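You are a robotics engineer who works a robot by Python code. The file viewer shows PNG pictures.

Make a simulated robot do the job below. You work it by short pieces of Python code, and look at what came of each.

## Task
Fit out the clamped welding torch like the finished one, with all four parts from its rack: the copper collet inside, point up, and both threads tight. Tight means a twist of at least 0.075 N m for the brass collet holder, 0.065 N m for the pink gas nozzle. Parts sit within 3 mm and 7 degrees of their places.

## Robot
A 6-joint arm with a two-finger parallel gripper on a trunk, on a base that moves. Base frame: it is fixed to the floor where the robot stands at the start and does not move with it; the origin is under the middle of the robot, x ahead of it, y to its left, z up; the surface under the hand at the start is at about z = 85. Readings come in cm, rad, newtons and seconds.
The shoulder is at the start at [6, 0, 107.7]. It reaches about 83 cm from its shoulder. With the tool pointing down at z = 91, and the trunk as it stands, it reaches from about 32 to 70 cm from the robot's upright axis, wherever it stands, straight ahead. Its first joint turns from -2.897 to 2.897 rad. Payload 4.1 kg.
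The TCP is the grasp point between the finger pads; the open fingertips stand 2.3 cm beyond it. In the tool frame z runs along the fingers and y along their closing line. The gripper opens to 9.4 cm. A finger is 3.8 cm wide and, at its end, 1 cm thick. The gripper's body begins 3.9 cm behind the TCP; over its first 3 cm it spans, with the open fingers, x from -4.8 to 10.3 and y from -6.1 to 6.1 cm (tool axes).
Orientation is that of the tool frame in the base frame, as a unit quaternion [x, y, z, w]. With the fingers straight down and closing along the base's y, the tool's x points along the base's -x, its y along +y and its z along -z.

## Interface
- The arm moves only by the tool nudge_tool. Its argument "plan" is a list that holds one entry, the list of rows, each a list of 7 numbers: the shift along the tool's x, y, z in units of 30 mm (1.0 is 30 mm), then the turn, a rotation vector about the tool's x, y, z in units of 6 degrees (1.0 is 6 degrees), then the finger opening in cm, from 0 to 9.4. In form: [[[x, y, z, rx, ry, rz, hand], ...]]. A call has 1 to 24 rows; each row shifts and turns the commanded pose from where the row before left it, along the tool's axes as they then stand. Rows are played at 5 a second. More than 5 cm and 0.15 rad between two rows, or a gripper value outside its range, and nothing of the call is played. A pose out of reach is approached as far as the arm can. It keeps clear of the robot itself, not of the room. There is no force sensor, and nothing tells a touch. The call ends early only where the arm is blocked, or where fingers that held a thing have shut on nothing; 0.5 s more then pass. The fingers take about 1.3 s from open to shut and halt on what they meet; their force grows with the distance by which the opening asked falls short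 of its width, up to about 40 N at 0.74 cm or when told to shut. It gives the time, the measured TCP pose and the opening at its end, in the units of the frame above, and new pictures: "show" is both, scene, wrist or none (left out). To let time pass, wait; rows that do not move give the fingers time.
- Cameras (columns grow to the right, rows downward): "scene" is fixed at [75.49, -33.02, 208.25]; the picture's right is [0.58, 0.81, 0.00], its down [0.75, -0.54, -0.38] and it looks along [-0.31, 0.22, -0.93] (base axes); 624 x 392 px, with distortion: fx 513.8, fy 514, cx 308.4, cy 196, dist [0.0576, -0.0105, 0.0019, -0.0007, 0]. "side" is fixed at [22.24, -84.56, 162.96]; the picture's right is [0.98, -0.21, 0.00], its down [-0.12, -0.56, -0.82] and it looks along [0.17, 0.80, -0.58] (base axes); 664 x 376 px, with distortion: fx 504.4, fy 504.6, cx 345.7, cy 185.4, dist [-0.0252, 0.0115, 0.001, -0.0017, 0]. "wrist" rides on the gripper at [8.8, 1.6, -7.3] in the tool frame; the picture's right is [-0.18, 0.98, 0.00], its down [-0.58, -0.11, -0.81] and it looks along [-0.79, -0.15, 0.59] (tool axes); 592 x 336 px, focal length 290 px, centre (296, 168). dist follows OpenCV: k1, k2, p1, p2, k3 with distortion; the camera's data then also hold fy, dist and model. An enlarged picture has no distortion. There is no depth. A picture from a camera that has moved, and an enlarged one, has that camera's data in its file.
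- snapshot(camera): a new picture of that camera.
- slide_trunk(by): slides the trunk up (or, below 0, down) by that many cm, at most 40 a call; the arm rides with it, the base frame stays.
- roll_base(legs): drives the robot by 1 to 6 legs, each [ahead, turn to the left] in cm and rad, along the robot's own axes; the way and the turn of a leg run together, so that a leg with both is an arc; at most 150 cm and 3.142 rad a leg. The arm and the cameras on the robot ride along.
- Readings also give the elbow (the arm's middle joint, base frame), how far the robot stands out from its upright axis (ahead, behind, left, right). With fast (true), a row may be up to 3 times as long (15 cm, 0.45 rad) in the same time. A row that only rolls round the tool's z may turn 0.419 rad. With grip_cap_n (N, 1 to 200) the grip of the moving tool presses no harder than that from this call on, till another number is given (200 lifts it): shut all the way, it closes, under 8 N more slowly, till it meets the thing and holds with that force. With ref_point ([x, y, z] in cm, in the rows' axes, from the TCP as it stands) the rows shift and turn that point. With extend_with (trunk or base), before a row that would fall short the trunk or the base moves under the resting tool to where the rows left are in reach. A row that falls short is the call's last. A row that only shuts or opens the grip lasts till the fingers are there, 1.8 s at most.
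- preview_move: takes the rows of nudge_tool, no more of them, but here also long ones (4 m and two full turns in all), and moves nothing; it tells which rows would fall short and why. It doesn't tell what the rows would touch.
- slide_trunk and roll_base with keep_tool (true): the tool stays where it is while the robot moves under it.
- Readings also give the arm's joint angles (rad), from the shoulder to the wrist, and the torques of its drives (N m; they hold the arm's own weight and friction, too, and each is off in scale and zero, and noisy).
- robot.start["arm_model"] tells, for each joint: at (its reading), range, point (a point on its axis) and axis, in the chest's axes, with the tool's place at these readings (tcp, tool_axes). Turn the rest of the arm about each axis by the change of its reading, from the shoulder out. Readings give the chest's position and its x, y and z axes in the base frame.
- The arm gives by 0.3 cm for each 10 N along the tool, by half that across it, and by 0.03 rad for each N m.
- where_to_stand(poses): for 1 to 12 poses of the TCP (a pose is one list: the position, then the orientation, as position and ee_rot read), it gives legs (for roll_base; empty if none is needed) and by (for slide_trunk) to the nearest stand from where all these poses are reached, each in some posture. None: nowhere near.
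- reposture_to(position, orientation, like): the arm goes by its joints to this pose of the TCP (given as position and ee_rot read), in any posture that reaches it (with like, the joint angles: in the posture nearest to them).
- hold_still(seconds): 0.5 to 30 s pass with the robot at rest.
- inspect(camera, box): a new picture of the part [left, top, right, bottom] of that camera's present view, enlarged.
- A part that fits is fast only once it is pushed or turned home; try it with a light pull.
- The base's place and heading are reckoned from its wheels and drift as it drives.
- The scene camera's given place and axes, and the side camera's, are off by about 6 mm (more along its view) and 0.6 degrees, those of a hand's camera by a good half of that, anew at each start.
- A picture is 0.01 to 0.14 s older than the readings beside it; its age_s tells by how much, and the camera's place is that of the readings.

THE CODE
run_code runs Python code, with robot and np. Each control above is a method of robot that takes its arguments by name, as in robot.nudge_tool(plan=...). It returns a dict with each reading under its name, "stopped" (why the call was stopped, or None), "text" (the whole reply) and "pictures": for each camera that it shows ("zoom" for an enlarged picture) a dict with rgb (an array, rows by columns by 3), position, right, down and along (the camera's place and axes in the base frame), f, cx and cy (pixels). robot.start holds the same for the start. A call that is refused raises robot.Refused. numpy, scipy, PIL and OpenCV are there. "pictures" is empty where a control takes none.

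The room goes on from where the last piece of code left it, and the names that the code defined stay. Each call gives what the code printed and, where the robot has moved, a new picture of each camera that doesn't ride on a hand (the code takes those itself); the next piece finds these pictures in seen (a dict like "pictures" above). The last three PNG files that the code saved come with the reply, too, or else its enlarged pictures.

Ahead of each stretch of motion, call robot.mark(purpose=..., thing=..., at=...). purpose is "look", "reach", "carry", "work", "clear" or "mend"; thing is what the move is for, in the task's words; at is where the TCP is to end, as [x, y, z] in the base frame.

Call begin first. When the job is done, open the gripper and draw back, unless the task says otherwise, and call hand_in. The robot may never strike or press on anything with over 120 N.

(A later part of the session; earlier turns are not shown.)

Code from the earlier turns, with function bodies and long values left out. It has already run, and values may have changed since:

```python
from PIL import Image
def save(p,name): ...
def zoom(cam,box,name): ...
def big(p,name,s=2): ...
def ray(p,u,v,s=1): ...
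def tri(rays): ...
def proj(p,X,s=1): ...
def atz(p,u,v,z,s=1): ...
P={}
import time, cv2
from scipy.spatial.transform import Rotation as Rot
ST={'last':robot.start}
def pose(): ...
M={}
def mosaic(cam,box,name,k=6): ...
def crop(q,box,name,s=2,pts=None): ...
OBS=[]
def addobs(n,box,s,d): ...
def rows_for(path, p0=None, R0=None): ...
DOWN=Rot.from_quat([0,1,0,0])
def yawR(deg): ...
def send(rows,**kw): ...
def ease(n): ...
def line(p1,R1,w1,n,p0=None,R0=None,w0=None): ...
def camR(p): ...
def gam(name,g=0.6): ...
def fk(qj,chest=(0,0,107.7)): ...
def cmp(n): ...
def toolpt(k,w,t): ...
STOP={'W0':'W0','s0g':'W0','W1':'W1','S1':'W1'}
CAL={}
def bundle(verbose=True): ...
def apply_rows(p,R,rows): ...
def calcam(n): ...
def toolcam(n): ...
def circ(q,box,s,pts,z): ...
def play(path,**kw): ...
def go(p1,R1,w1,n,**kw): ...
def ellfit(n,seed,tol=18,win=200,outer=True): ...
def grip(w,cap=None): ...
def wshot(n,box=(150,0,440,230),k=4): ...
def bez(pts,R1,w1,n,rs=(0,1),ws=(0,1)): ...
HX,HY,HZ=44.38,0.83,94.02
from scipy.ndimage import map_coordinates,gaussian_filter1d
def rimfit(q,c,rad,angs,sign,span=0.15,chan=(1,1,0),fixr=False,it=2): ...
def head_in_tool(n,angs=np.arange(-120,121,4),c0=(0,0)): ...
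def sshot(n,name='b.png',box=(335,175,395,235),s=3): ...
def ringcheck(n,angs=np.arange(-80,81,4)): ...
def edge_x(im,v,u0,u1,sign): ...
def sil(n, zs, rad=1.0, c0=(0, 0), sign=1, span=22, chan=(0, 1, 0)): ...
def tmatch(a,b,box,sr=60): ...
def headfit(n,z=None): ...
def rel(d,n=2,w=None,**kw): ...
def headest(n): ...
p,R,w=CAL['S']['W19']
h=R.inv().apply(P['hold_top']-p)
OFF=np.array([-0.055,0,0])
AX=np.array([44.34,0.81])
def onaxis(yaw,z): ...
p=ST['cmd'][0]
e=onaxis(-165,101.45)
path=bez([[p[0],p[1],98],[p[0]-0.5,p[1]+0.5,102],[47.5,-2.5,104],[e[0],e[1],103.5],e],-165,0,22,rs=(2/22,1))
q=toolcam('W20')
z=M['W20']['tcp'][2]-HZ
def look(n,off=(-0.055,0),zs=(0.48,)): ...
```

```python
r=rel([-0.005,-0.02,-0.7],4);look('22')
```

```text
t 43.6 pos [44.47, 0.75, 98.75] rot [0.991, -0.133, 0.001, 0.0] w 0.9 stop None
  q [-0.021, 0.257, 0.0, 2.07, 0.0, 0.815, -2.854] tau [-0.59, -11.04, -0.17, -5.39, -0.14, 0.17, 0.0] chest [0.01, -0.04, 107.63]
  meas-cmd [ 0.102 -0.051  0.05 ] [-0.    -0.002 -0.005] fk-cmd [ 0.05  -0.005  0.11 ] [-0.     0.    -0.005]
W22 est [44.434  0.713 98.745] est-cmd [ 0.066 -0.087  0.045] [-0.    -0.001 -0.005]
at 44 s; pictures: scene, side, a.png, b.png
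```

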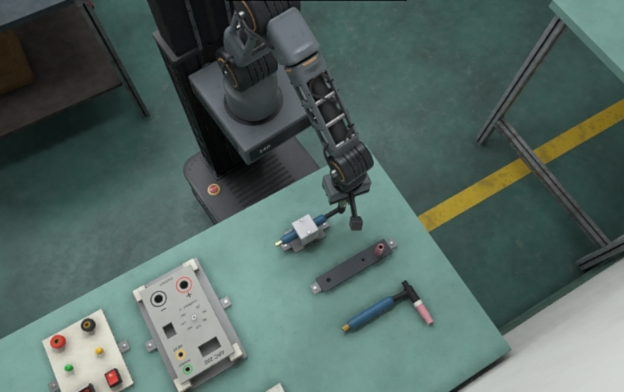

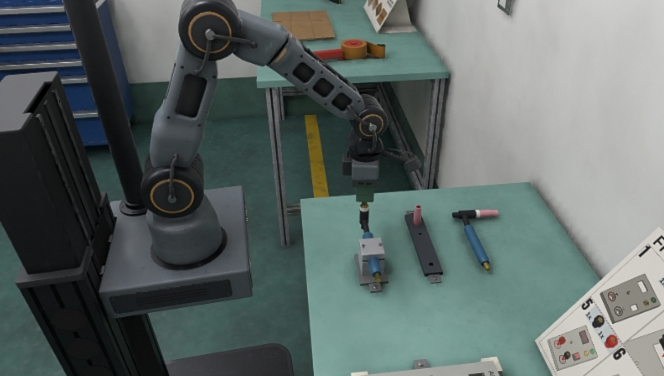

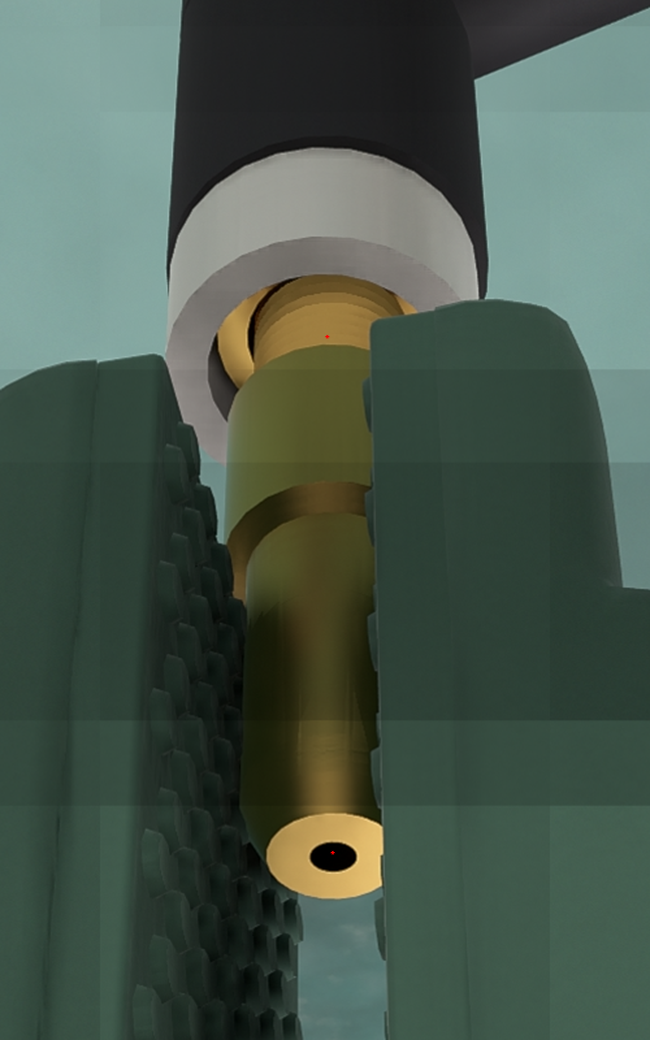

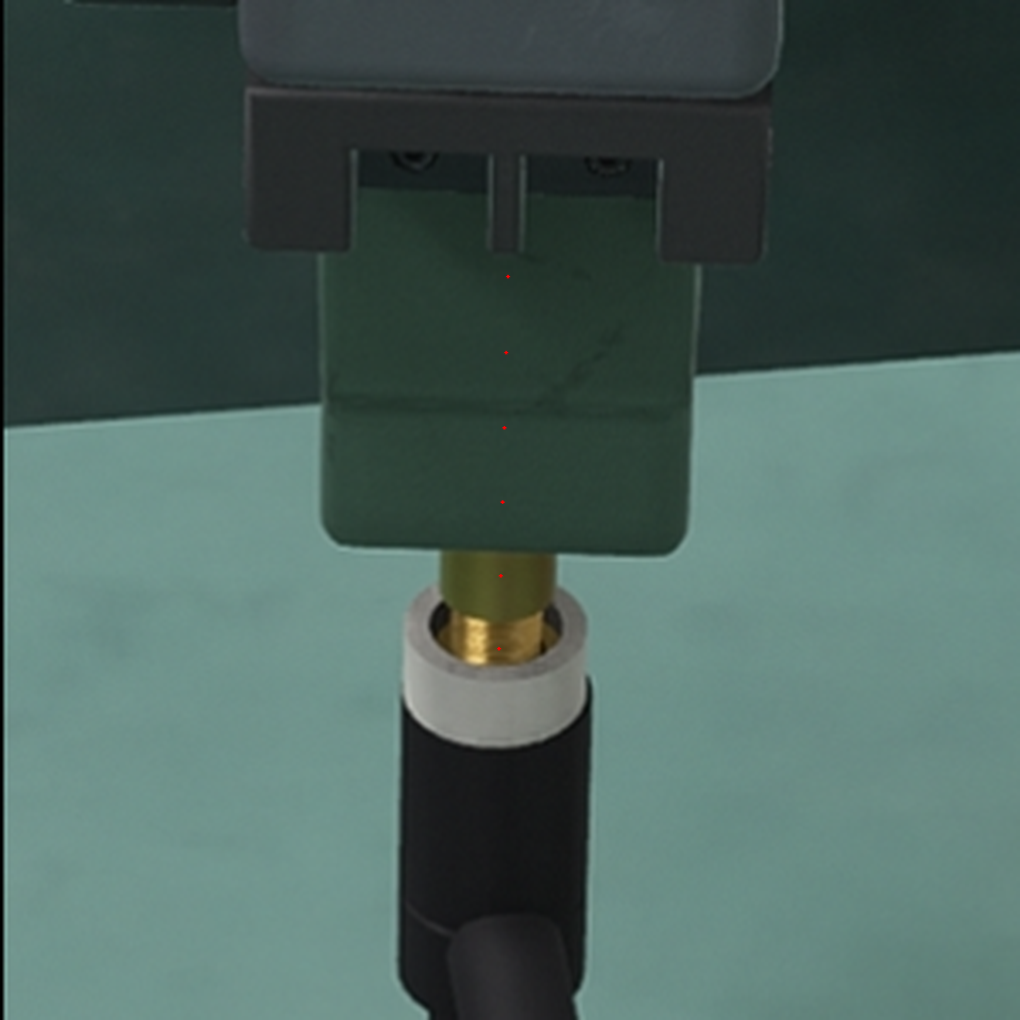

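```python
r=rel([0.005,0.008,-0.55],3);look('23')
print(tmatch('S21','S22',[70,2,232,60]),tmatch('S21','S23',[70,2,232,60]))
```

```text
t 44.4 pos [44.39, 0.83, 98.42] rot [0.991, -0.133, 0.001, -0.001] w 0.91 stop None
  q [-0.019, 0.265, 0.0, 2.073, 0.0, 0.803, -2.855] tau [0.06, -9.5, -0.27, -3.77, -0.07, 0.22, -0.1] chest [-0.01, -0.04, 107.64]
  meas-cmd [0.017 0.021 0.27 ] [ 0.002 -0.002 -0.005] fk-cmd [ 0.071 -0.09   0.272] [-0.    -0.001 -0.006]
W23 est [44.414  0.815 98.413] est-cmd [0.041 0.006 0.263] [ 0.001 -0.002 -0.005]
(array([-1.643, 19.   ]), np.float32(0.9207001)) (array([-1.179, 29.244]), np.float32(0.9028038))
at 44 s; pictures: scene, side, a.png, b.png
```

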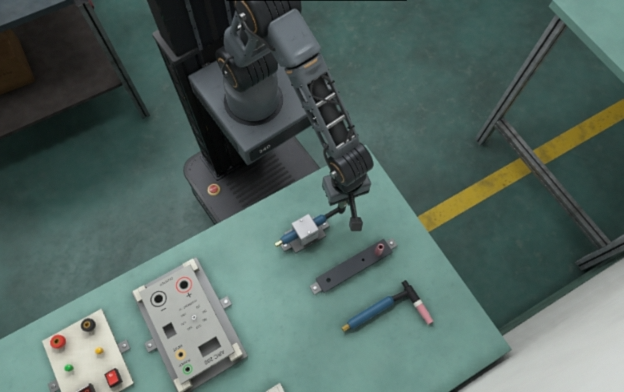

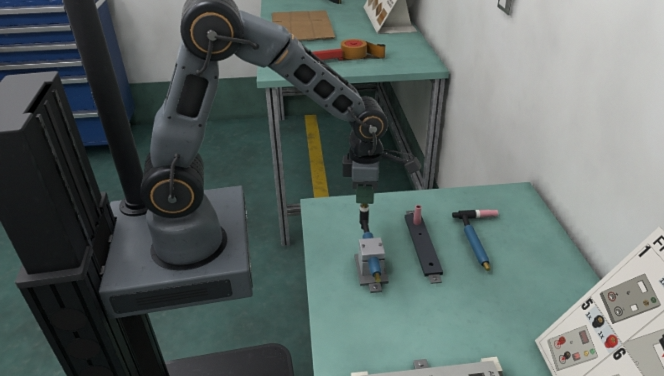

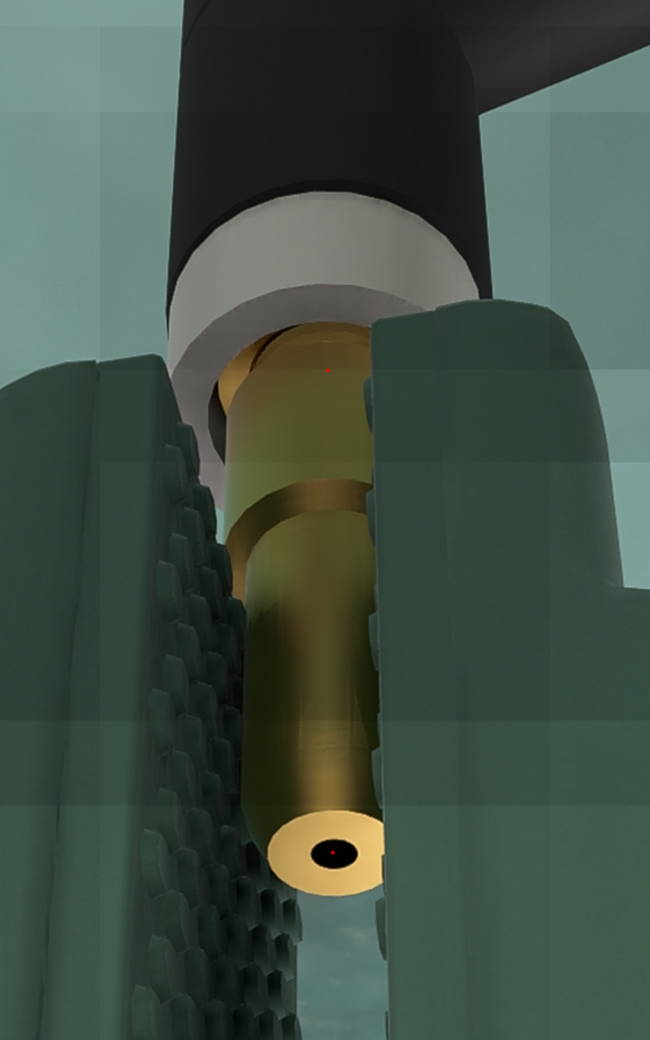

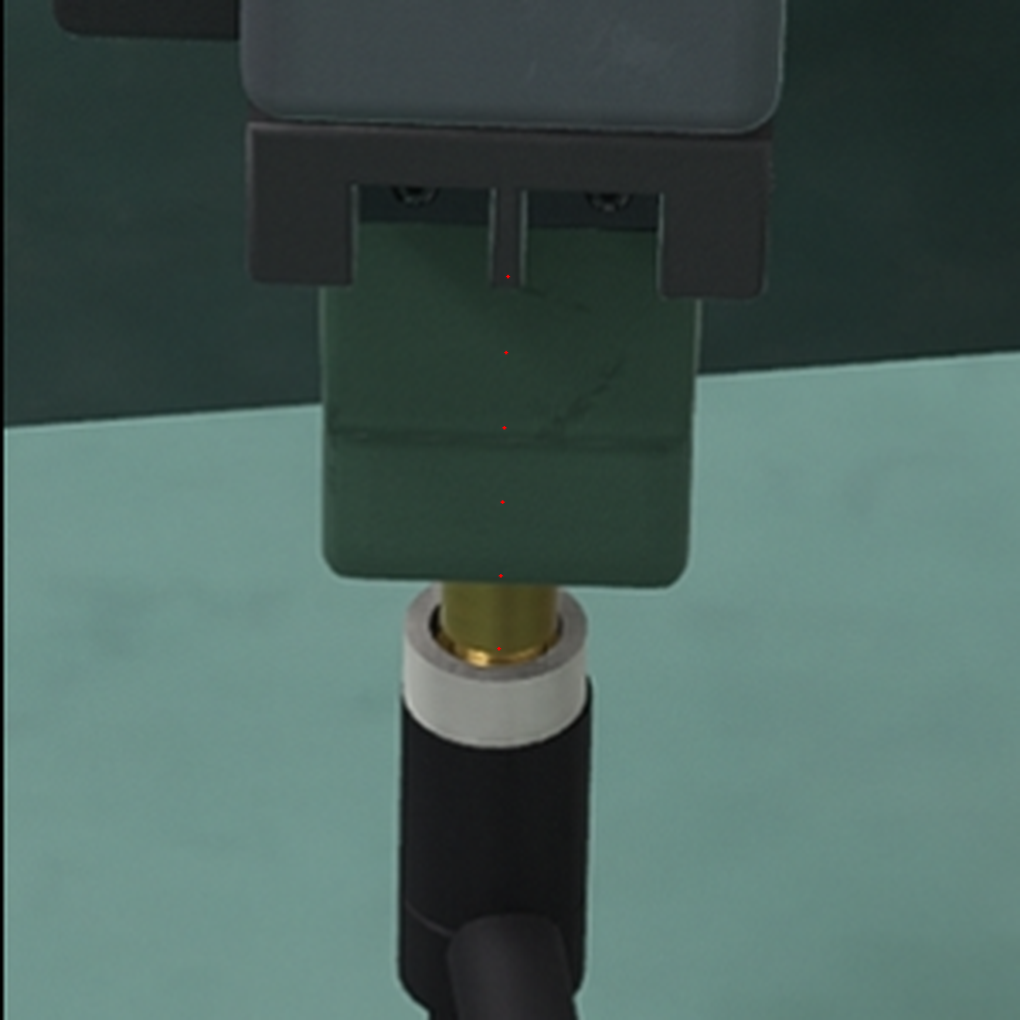

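```python
def screw(deg,dz=0,ref=None,w=None,step=16,pre=(),post=(),dxy=(0,0),**kw):
    if w is None: w=ST['w']
    ref=np.zeros(3) if ref is None else np.array(ref,float)
    sg=np.sign(deg);e=min(8.0,abs(deg)/2);mid=abs(deg)-2*e;n=int(np.ceil(mid/step-1e-9))
    p,R=ST['cmd'];Rl=R*Rot.from_rotvec([0,0,np.radians(deg-sg*e)]);d=Rl.inv().apply([dxy[0],dxy[1],0])/3
    rows=[list(r_) for r_ in pre]+[[0,0,dz/6,0,0,sg*e/6,w]]+[[0,0,0,0,0,sg*mid/n/6,w] for _ in range(n)]+[[d[0],d[1],dz/6,0,0,sg*e/6,w]]+[list(r_) for r_ in post]
    rows=[[float(a) for a in r_] for r_ in rows]
    if np.any(ref): kw['ref_point']=[float(a) for a in ref]
    r=send(rows,**kw)
    p1,R1=apply_rows(p+R.apply(ref),R,rows);ST['cmd']=(p1-R1.apply(ref),R1);ST['yaw']+=deg;ST['w']=rows[-1][6]
    pm,Rm=pose();print('  yaw',ST['yaw'],'cmd',ST['cmd'][0],'meas-cmd',pm-ST['cmd'][0],(Rm*R1.inv()).as_rotvec());return r
robot.mark(purpose='work',thing='brass collet holder',at=[44.39,0.8,98.0])
r=screw(165,0.05,ref=[-0.05,0,0]);look('24')
```

```text
t 47.2 pos [44.4, 0.81, 98.26] rot [0.0, 1.0, 0.001, 0.0] w 0.9 stop None
  q [-0.021, 0.262, 0.0, 2.079, -0.002, 0.798, 0.023] tau [-0.16, -10.93, 0.0, -4.28, -0.09, 0.16, 0.0] chest [-0.0, -0.04, 107.63]
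  yaw 0 cmd [44.275  0.822 98.1  ] meas-cmd [ 0.125 -0.012  0.16 ] [ 0.002 -0.     0.   ]
W24 est [44.344  0.821 98.232] est-cmd [ 0.069 -0.001  0.132] [-0.    -0.001 -0.001]
at 47 s; pictures: scene, side, a.png, b.png
```

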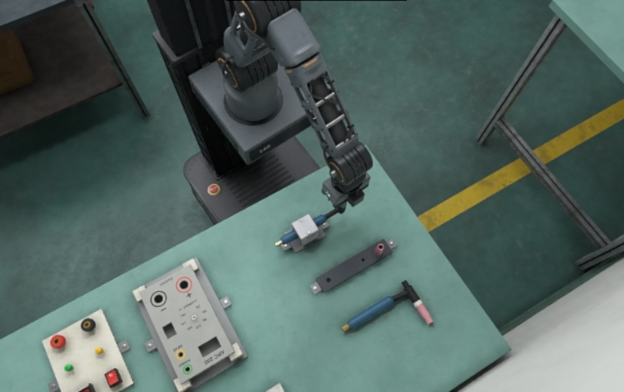

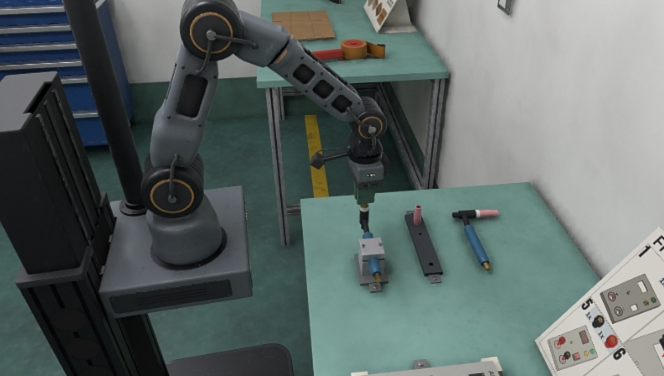

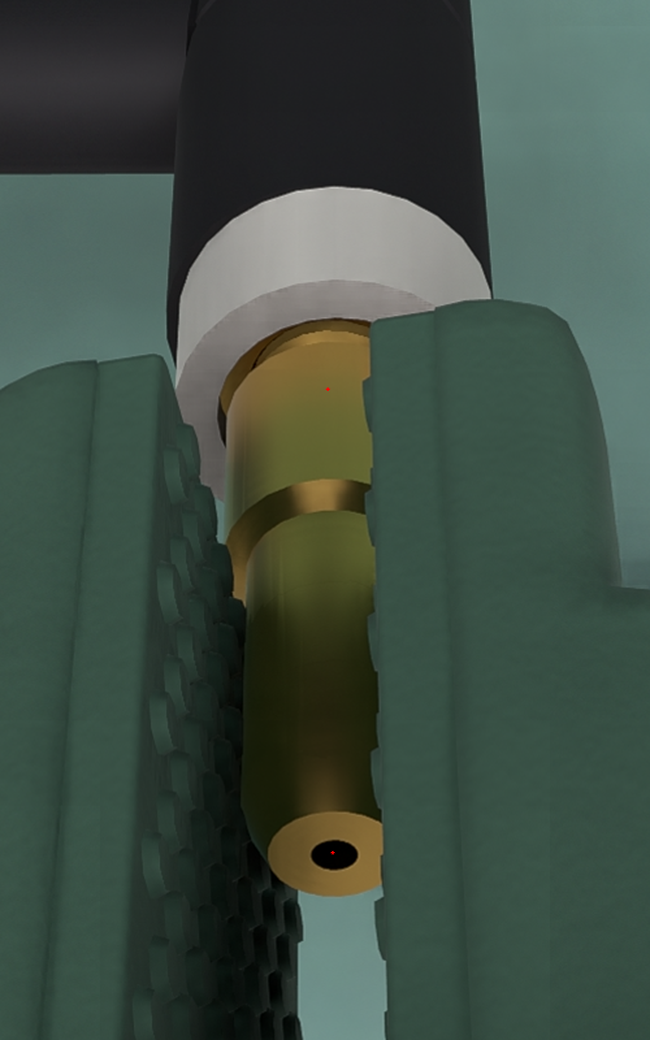

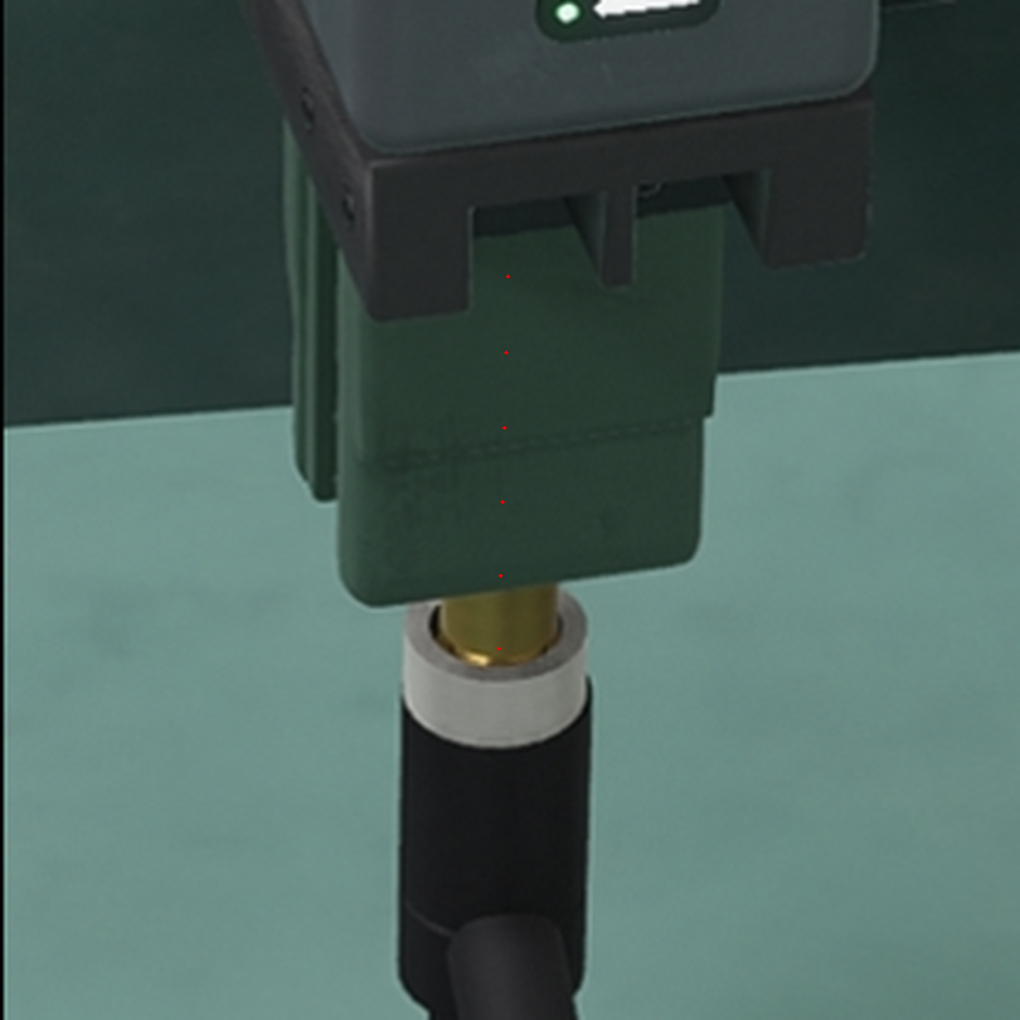

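```python
r=screw(165,0.09,ref=[-0.05,0,0]);look('25')
def strip(ns,box,name,s=6):
    ims=[np.array(Image.fromarray(M[n]['rgb']).crop(box).resize(((box[2]-box[0])*s,(box[3]-box[1])*s),Image.LANCZOS)) for n in ns];Image.fromarray(np.hstack(ims)).save(name)
strip(['S23','S24','S25'],(112,140,182,230),'c.png')
```

```text
t 49.9 pos [44.44, 0.84, 98.2] rot [0.992, 0.129, -0.001, 0.0] w 0.9 stop None
  q [-0.021, 0.269, 0.0, 2.072, 0.0, 0.803, 2.906] tau [-0.14, -9.77, -0.17, -3.36, -0.05, 0.09, -0.09] chest [-0.02, -0.04, 107.63]
  yaw 165 cmd [44.373  0.835 98.01 ] meas-cmd [0.067 0.005 0.19 ] [-0.     0.002 -0.003]
W25 est [44.36   0.787 98.227] est-cmd [-0.014 -0.047  0.217] [ 0.     0.002 -0.004]
at 50 s; pictures: scene, side, a.png, b.png, c.png
```

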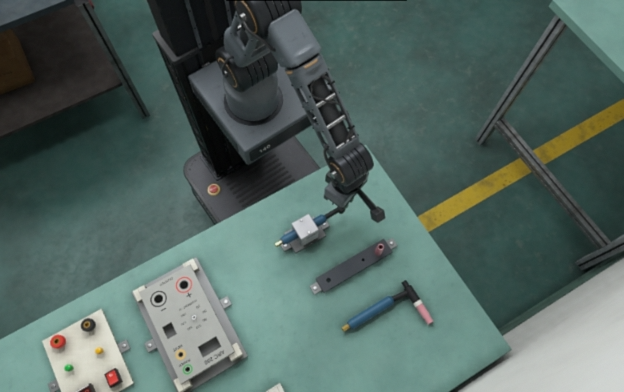

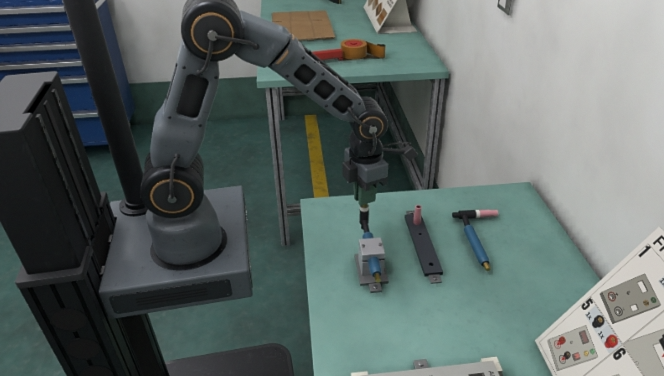

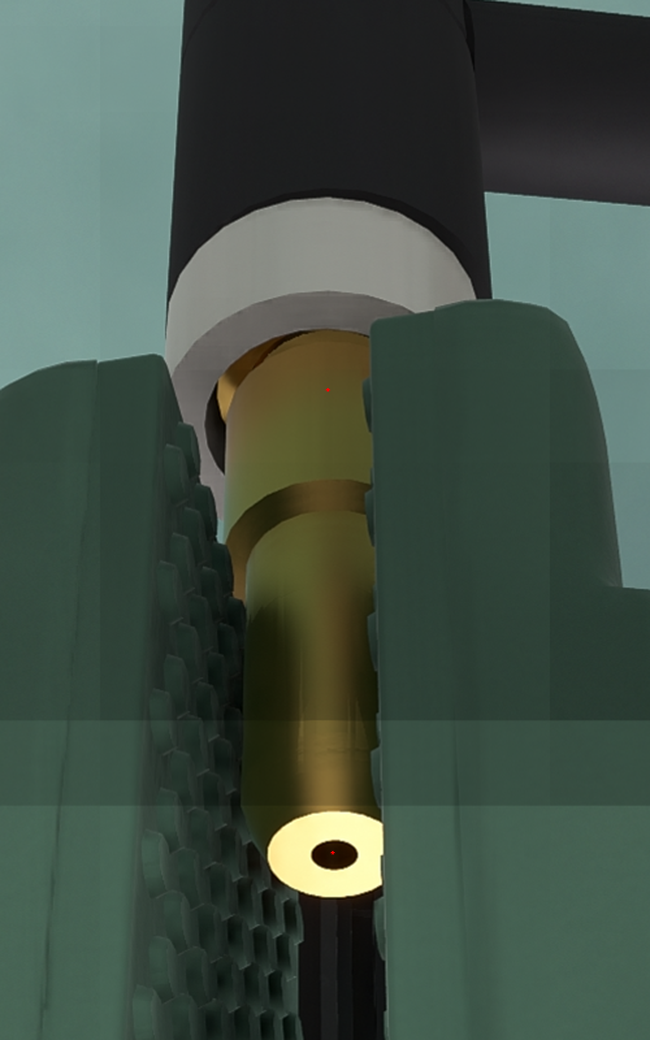

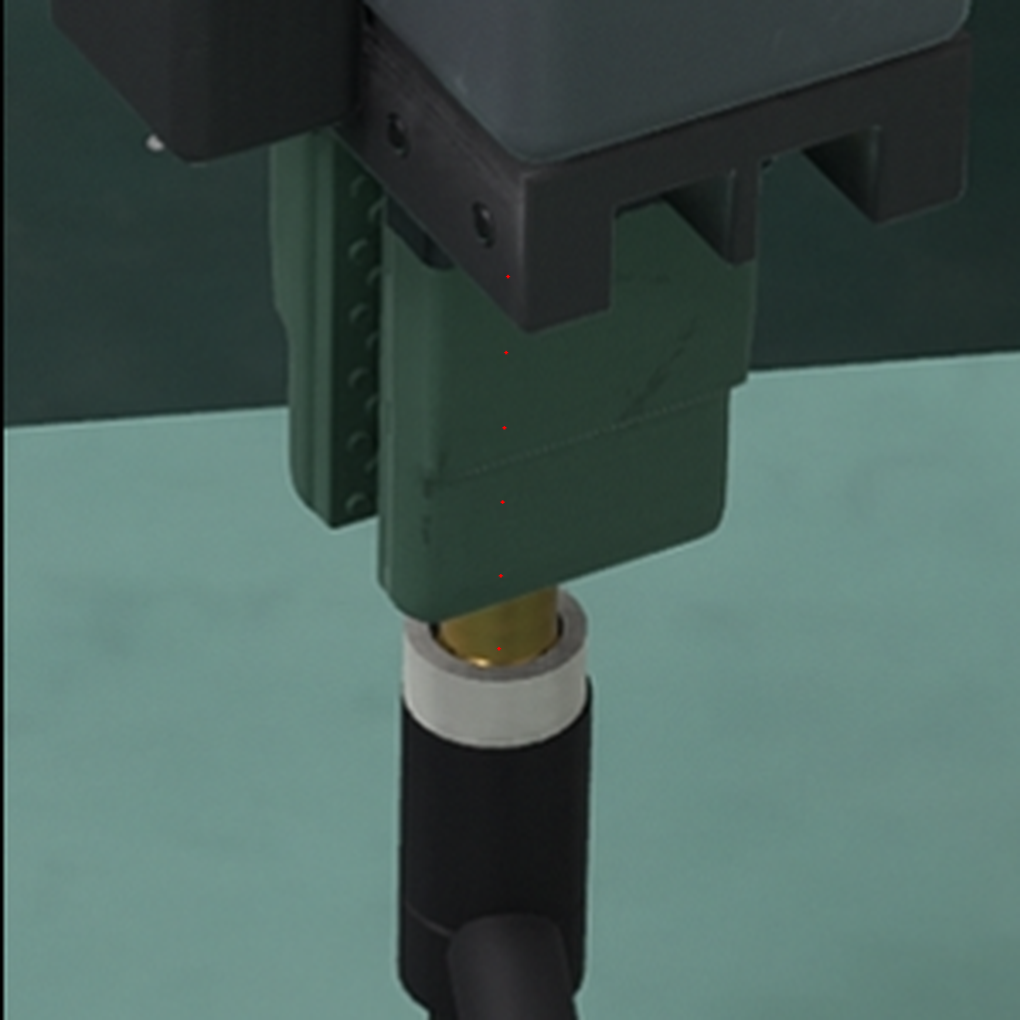

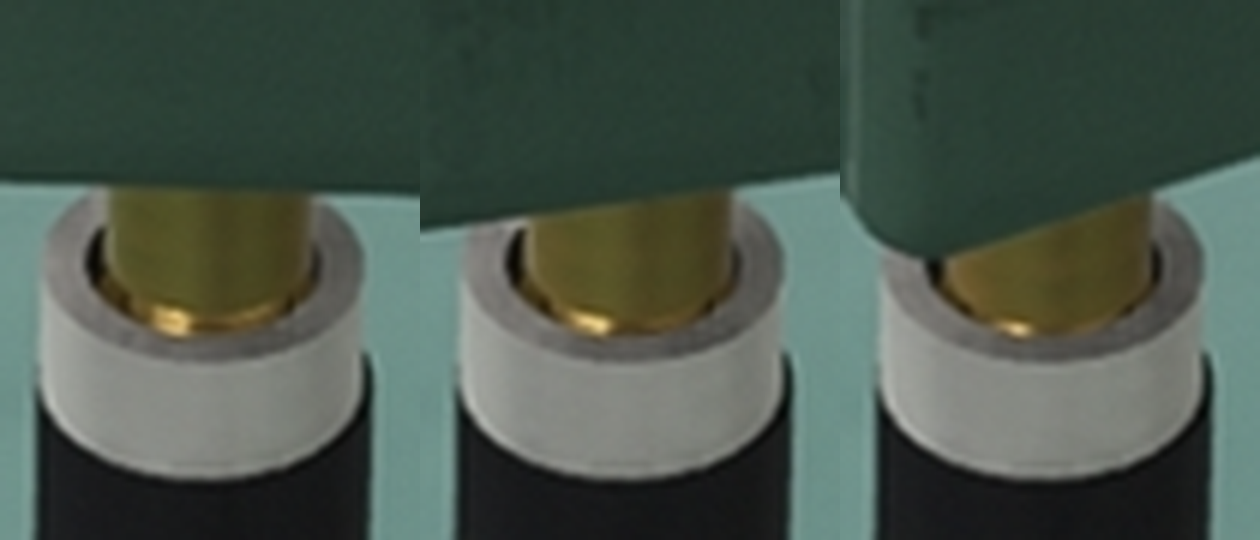

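```python
def edge_y(im,u,v0,v1,sign,hw=8):
    col=im[int(v0):int(v1),int(u)-hw:int(u)+hw].mean(1);g=gaussian_filter1d(col,1.0,order=1);g=abs(g) if sign==0 else g*sign;j=int(np.argmax(g[1:-1]))+1
    return int(v0)+j+0.5+0.5*(g[j-1]-g[j+1])/(g[j-1]-2*g[j]+g[j+1])
AX=np.array([44.33,0.82])
def rewind(deg,wopen,up,step=23):
    return screw(-deg,-up,w=wopen,step=step,pre=[[0,0,0,0,0,0,wopen]],dxy=AX-ST['cmd'][0][:2])
r=rewind(330,1.9,0.1);look('26',off=(0,0))
```

```text
t 54.3 pos [44.29, 0.71, 98.3] rot [0.992, -0.129, 0.001, 0.001] w 1.93 stop None
  q [-0.019, 0.264, 0.0, 2.079, 0.0, 0.798, -2.862] tau [-0.59, -11.08, -0.24, -5.07, -0.14, 0.18, -0.08] chest [0.01, -0.04, 107.63]
  yaw -165 cmd [44.33  0.82 98.11] meas-cmd [-0.04 -0.11  0.19] [-0.002 -0.002  0.003]
W26 est [44.287  0.705 98.254] est-cmd [-0.043 -0.115  0.144] [-0.001 -0.001  0.002]
at 54 s; pictures: scene, side, a.png, b.png
```

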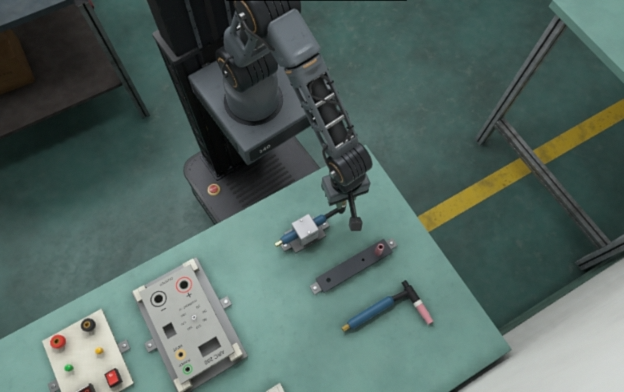

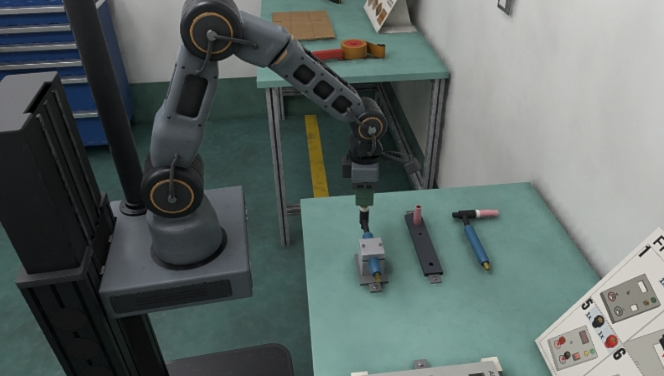

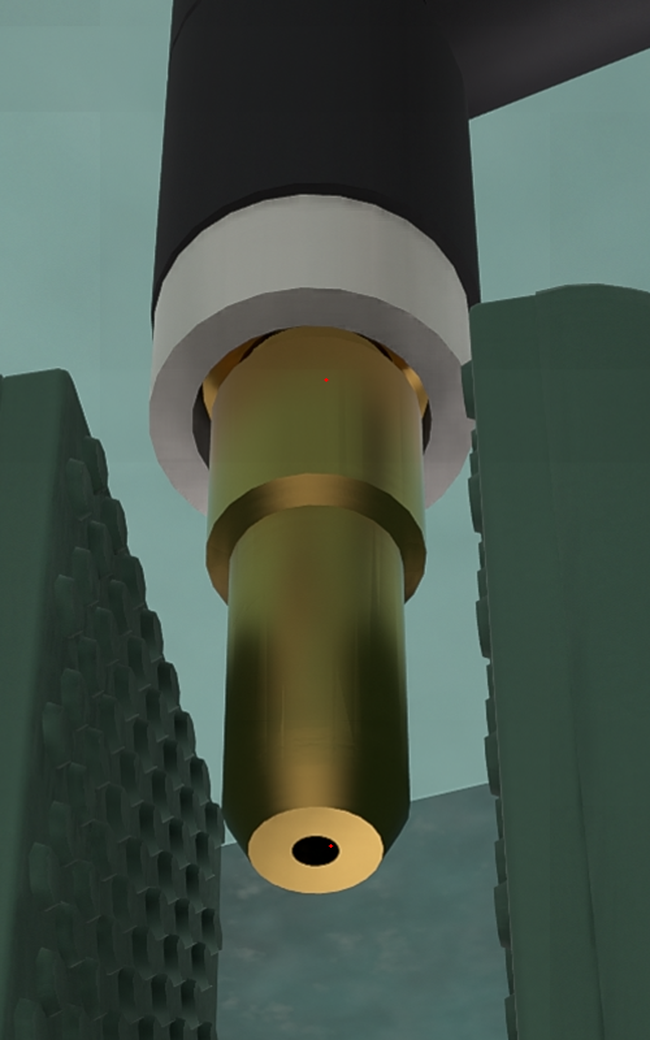

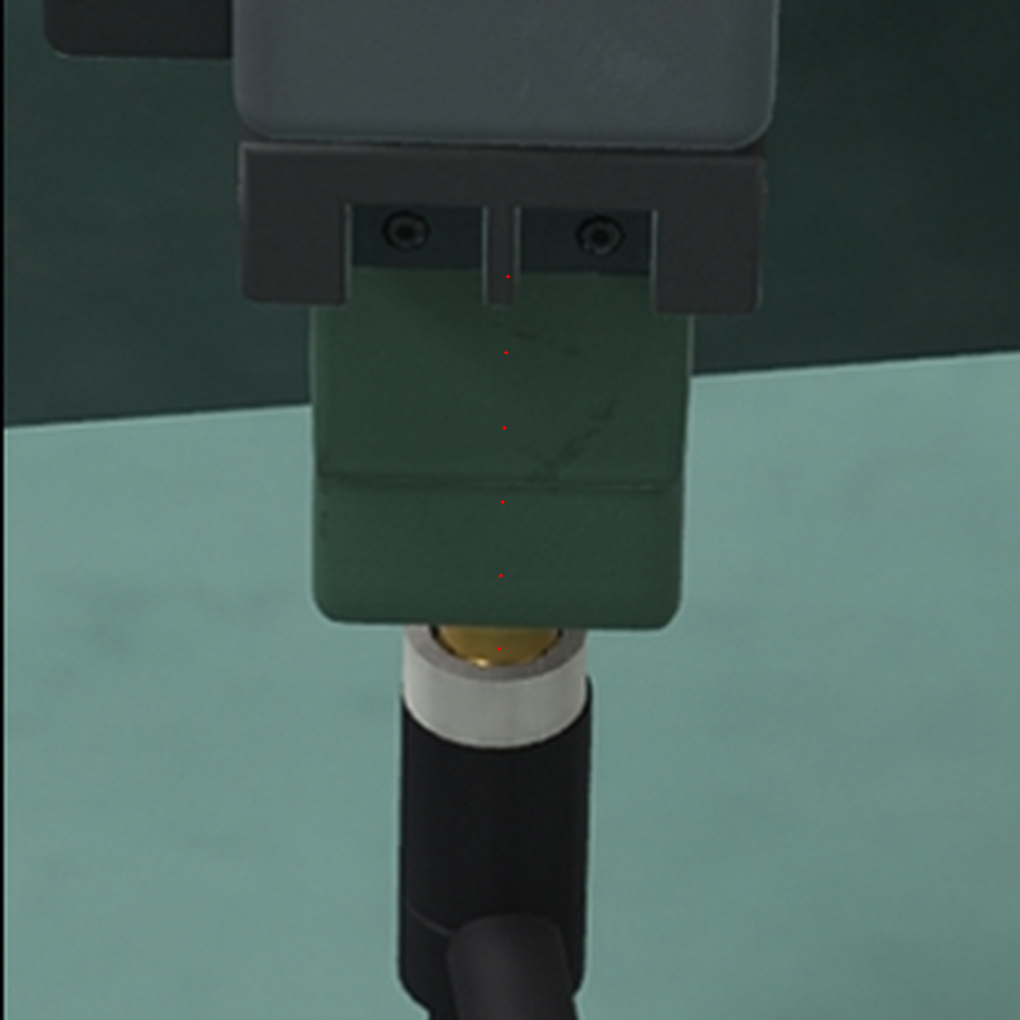

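```python
def hheight(n,x=0.0):
    q=toolcam(n);im=q['rgb'].astype(float);zh=M[n]['tcp'][2]-HZ
    u,v=proj(q,[0,0,0.48]);sub=im[int(v)-45:int(v)+45,int(u)-45:int(u)+40].sum(2)
    lab=cv2.connectedComponentsWithStats((sub<sub.min()+0.3*(sub.max()-sub.min())).astype(np.uint8))
    k=min(range(1,lab[0]),key=lambda i:abs(lab[2][i][4]-640)+5*np.linalg.norm(lab[3][i]-45));uc,vc=lab[3][k]+[int(u)-45+.5,int(v)-45+.5]
    o=q['position'];D=np.linalg.norm(o[:2])-x
    def zz(v,rad):
        d=ray(q,uc,v)[1];return o[2]+d[2]*(D-rad)/np.linalg.norm(d[:2])
    e=o[:2]/np.linalg.norm(o[:2])
    v1=proj(q,[*(e*0.73),zh-0.32])[1];vi=edge_y(im[...,2],uc-3,v1-22,v1+22,-1)
    zt=zz(vc,0);zr=zz(vi,0.73)
    print(n,'hole px',round(uc,1),round(vc,1),'ring px',round(vi,1),'top z',round(zt,3),'ring top z',round(zr,3),'top above ring',round(zr-zt,3));return zr-zt
hheight('W23',-0.05);hheight('W24',-0.05);hheight('W25',-0.05);hheight('W26',0.02)
p=ST['cmd'][0]+[0.005,0.02,0]
r=play([(p,ST['cmd'][1],1.6),(p,ST['cmd'][1],0)])
r=screw(330,0.12);look('27',off=(0,0));hheight('W27')
strip(['S25','S26','S27'],(112,140,182,230),'c.png')
```

```text
W23 hole px 427.2 906.9 ring px 497.6 top z 0.467 ring top z 3.912 top above ring 3.445
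W24 hole px 427.2 907.7 ring px 494.9 top z 0.46 ring top z 3.944 top above ring 3.484
W25 hole px 427.4 907.7 ring px 503.2 top z 0.46 ring top z 3.844 top above ring 3.384
W26 hole px 412.8 904.5 ring px 471.6 top z 0.432 ring top z 4.138 top above ring 3.707
t 55.4 pos [44.33, 0.79, 98.21] rot [0.992, -0.129, 0.001, 0.001] w 0.96 stop None
  q [-0.021, 0.265, 0.0, 2.079, 0.0, 0.798, -2.861] tau [0.18, -11.27, -0.27, -4.75, -0.15, 0.13, -0.08] chest [0.01, -0.04, 107.63]
  meas-cmd [-0.005 -0.05   0.1  ] [-0.002 -0.002  0.003] fk-cmd [-0.035 -0.047  0.152] [-0.     0.     0.002]
t 60.2 pos [44.36, 0.85, 98.07] rot [0.992, 0.127, 0.0, 0.0] w 0.95 stop None
  q [-0.019, 0.267, 0.0, 2.079, 0.002, 0.796, 2.904] tau [-0.46, -11.63, -0.39, -4.53, -0.04, 0.1, -0.07] chest [0.01, -0.04, 107.63]
  yaw 165 cmd [44.335  0.84  97.99 ] meas-cmd [0.025 0.01  0.08 ] [ 0.     0.    -0.007]
W27 est [44.321  0.765 98.059] est-cmd [-0.014 -0.075  0.069] [ 0.001 -0.    -0.006]
W27 hole px 424.5 904.3 ring px 505.7 top z 0.449 ring top z 3.751 top above ring 3.302
at 60 s; pictures: scene, side, a.png, b.png, c.png
```

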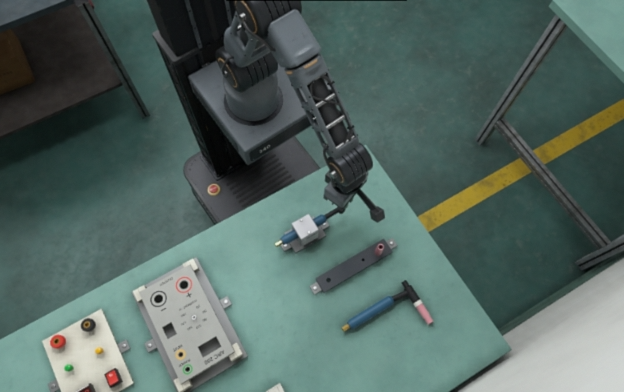

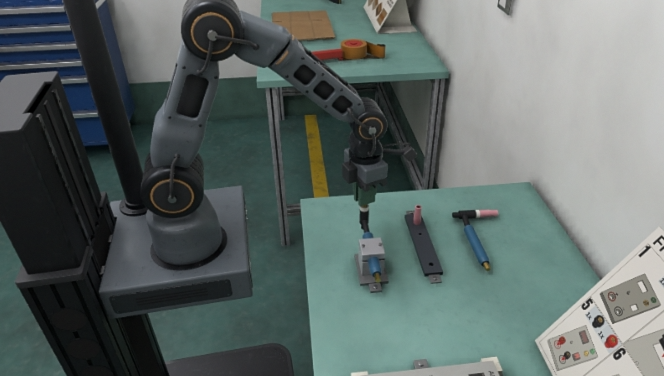

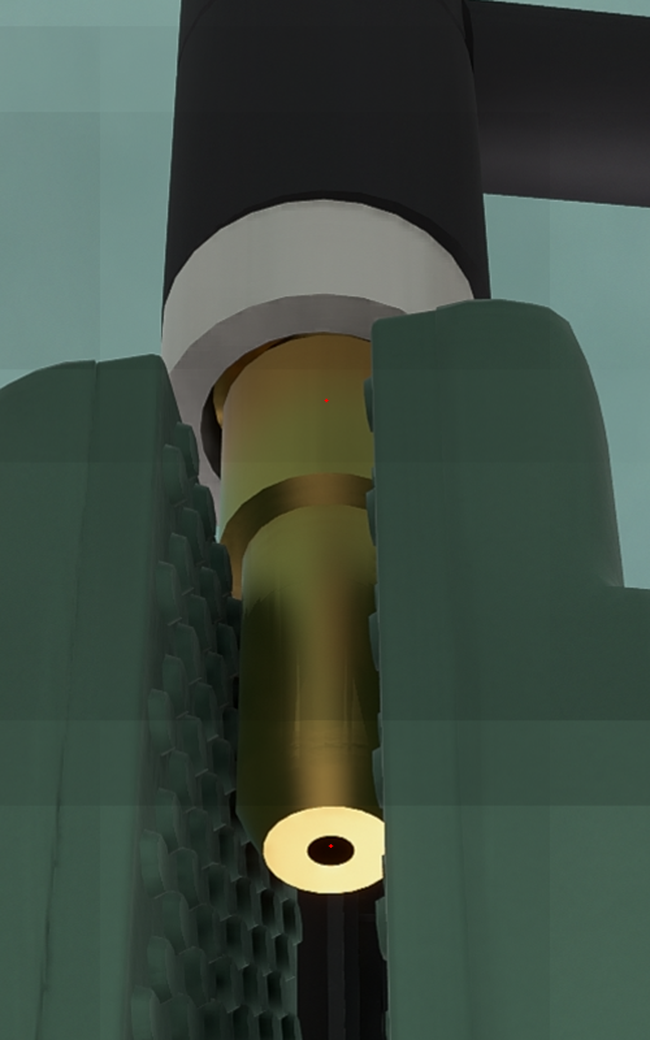

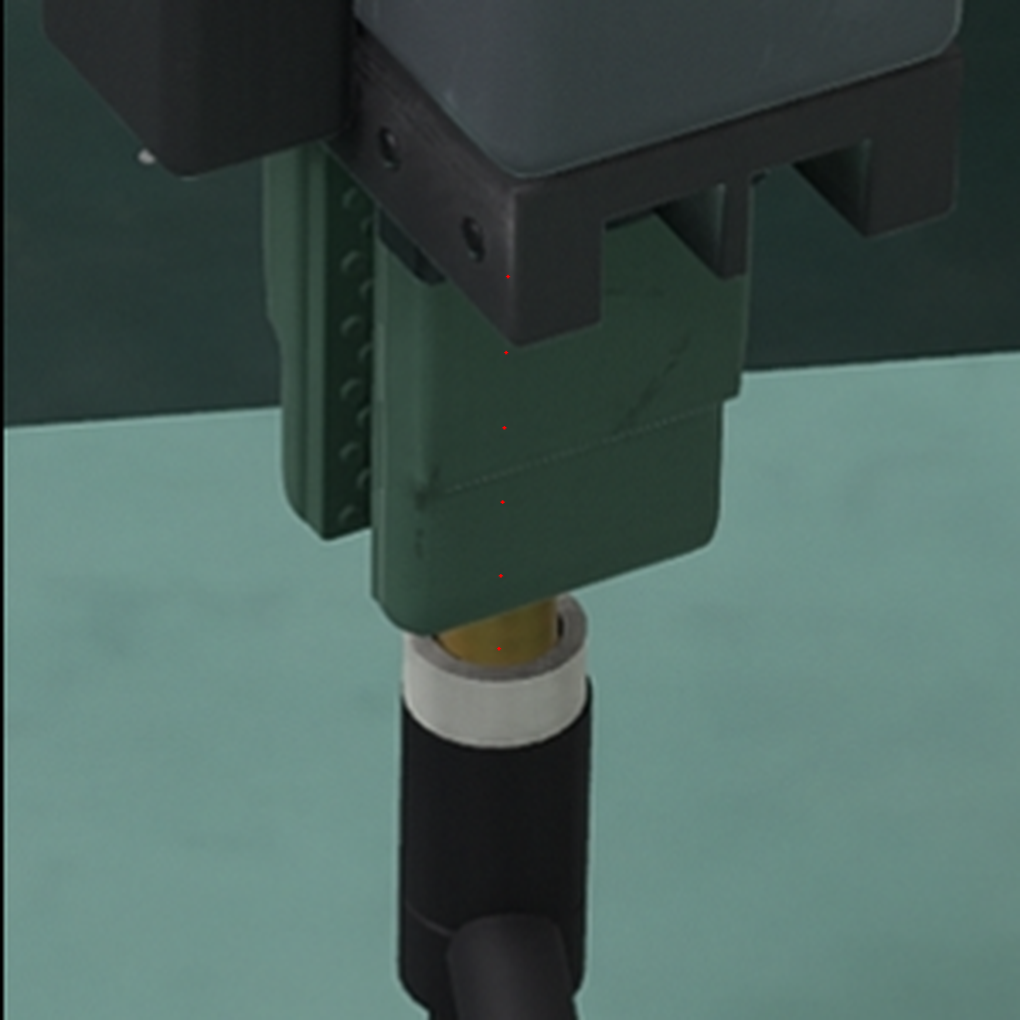

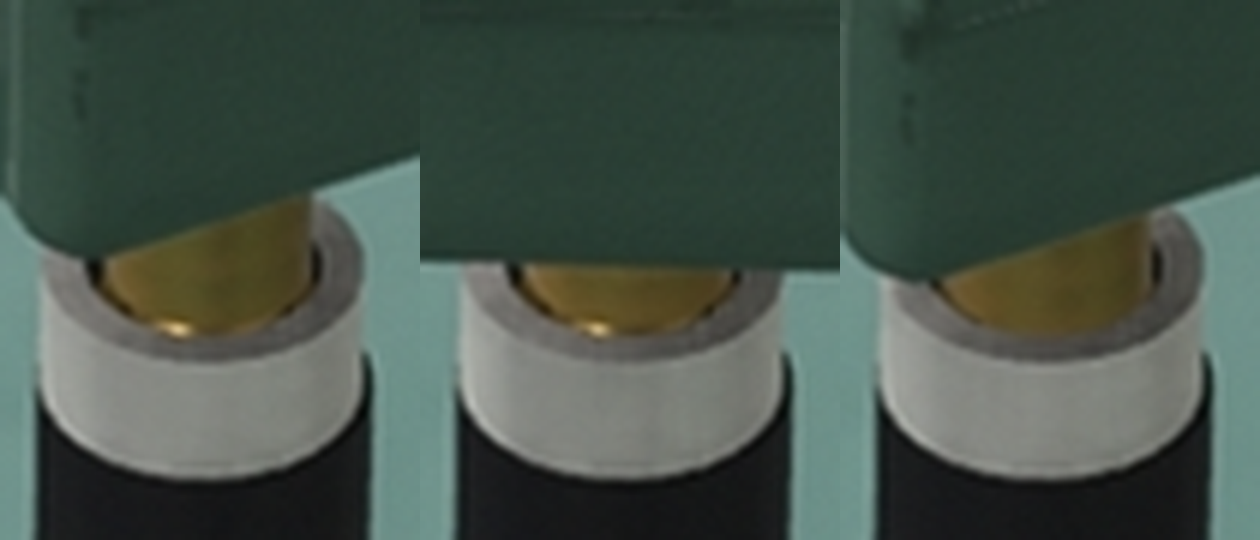

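```python
def stroke(n,deg=330,wopen=1.9,up=0.02,dz=0.11,back=330,**kw):
    rewind(back,wopen,up)
    wshot('W%da'%n,(230,0,370,190),6)
    return screw(deg,dz,w=0,step=18,pre=[[0,0,0,0,0,0,0]],**kw)
AX=np.array([44.335,0.84])
r=stroke(28);look('28',off=(0,0));hheight('W28a');hheight('W28')
```

```text
t 64.4 pos [44.37, 0.82, 98.04] rot [0.992, -0.129, -0.001, -0.001] w 1.91 stop None
  q [-0.019, 0.269, 0.0, 2.077, 0.002, 0.798, -2.864] tau [-0.57, -12.01, -0.12, -4.59, -0.1, 0.13, -0.06] chest [0.01, -0.04, 107.63]
  yaw -165 cmd [44.335  0.84  98.01 ] meas-cmd [ 0.035 -0.02   0.03 ] [0.002 0.002 0.003]
W28a est [44.318  0.767 98.045] est-cmd [-0.017 -0.073  0.035] [0.001 0.001 0.003]
t 70.0 pos [44.31, 0.74, 97.92] rot [0.992, 0.13, -0.001, 0.0] w 0.92 stop None
  q [-0.019, 0.272, 0.0, 2.077, 0.002, 0.796, 2.901] tau [-0.39, -12.21, -0.31, -5.01, -0.09, -0.05, -0.03] chest [0.01, -0.04, 107.63]
  yaw 165 cmd [44.335  0.84  97.9  ] meas-cmd [-0.025 -0.1    0.02 ] [-0.     0.002 -0.001]
W28 est [44.293  0.765 97.955] est-cmd [-0.042 -0.075  0.055] [ 0.001  0.003 -0.002]
W28a hole px 416.5 913.0 ring px 514.5 top z 0.373 ring top z 3.648 top above ring 3.275
W28 hole px 424.4 909.0 ring px 516.0 top z 0.408 ring top z 3.629 top above ring 3.221
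at 70 s; pictures: scene, side, a.png, b.png
```

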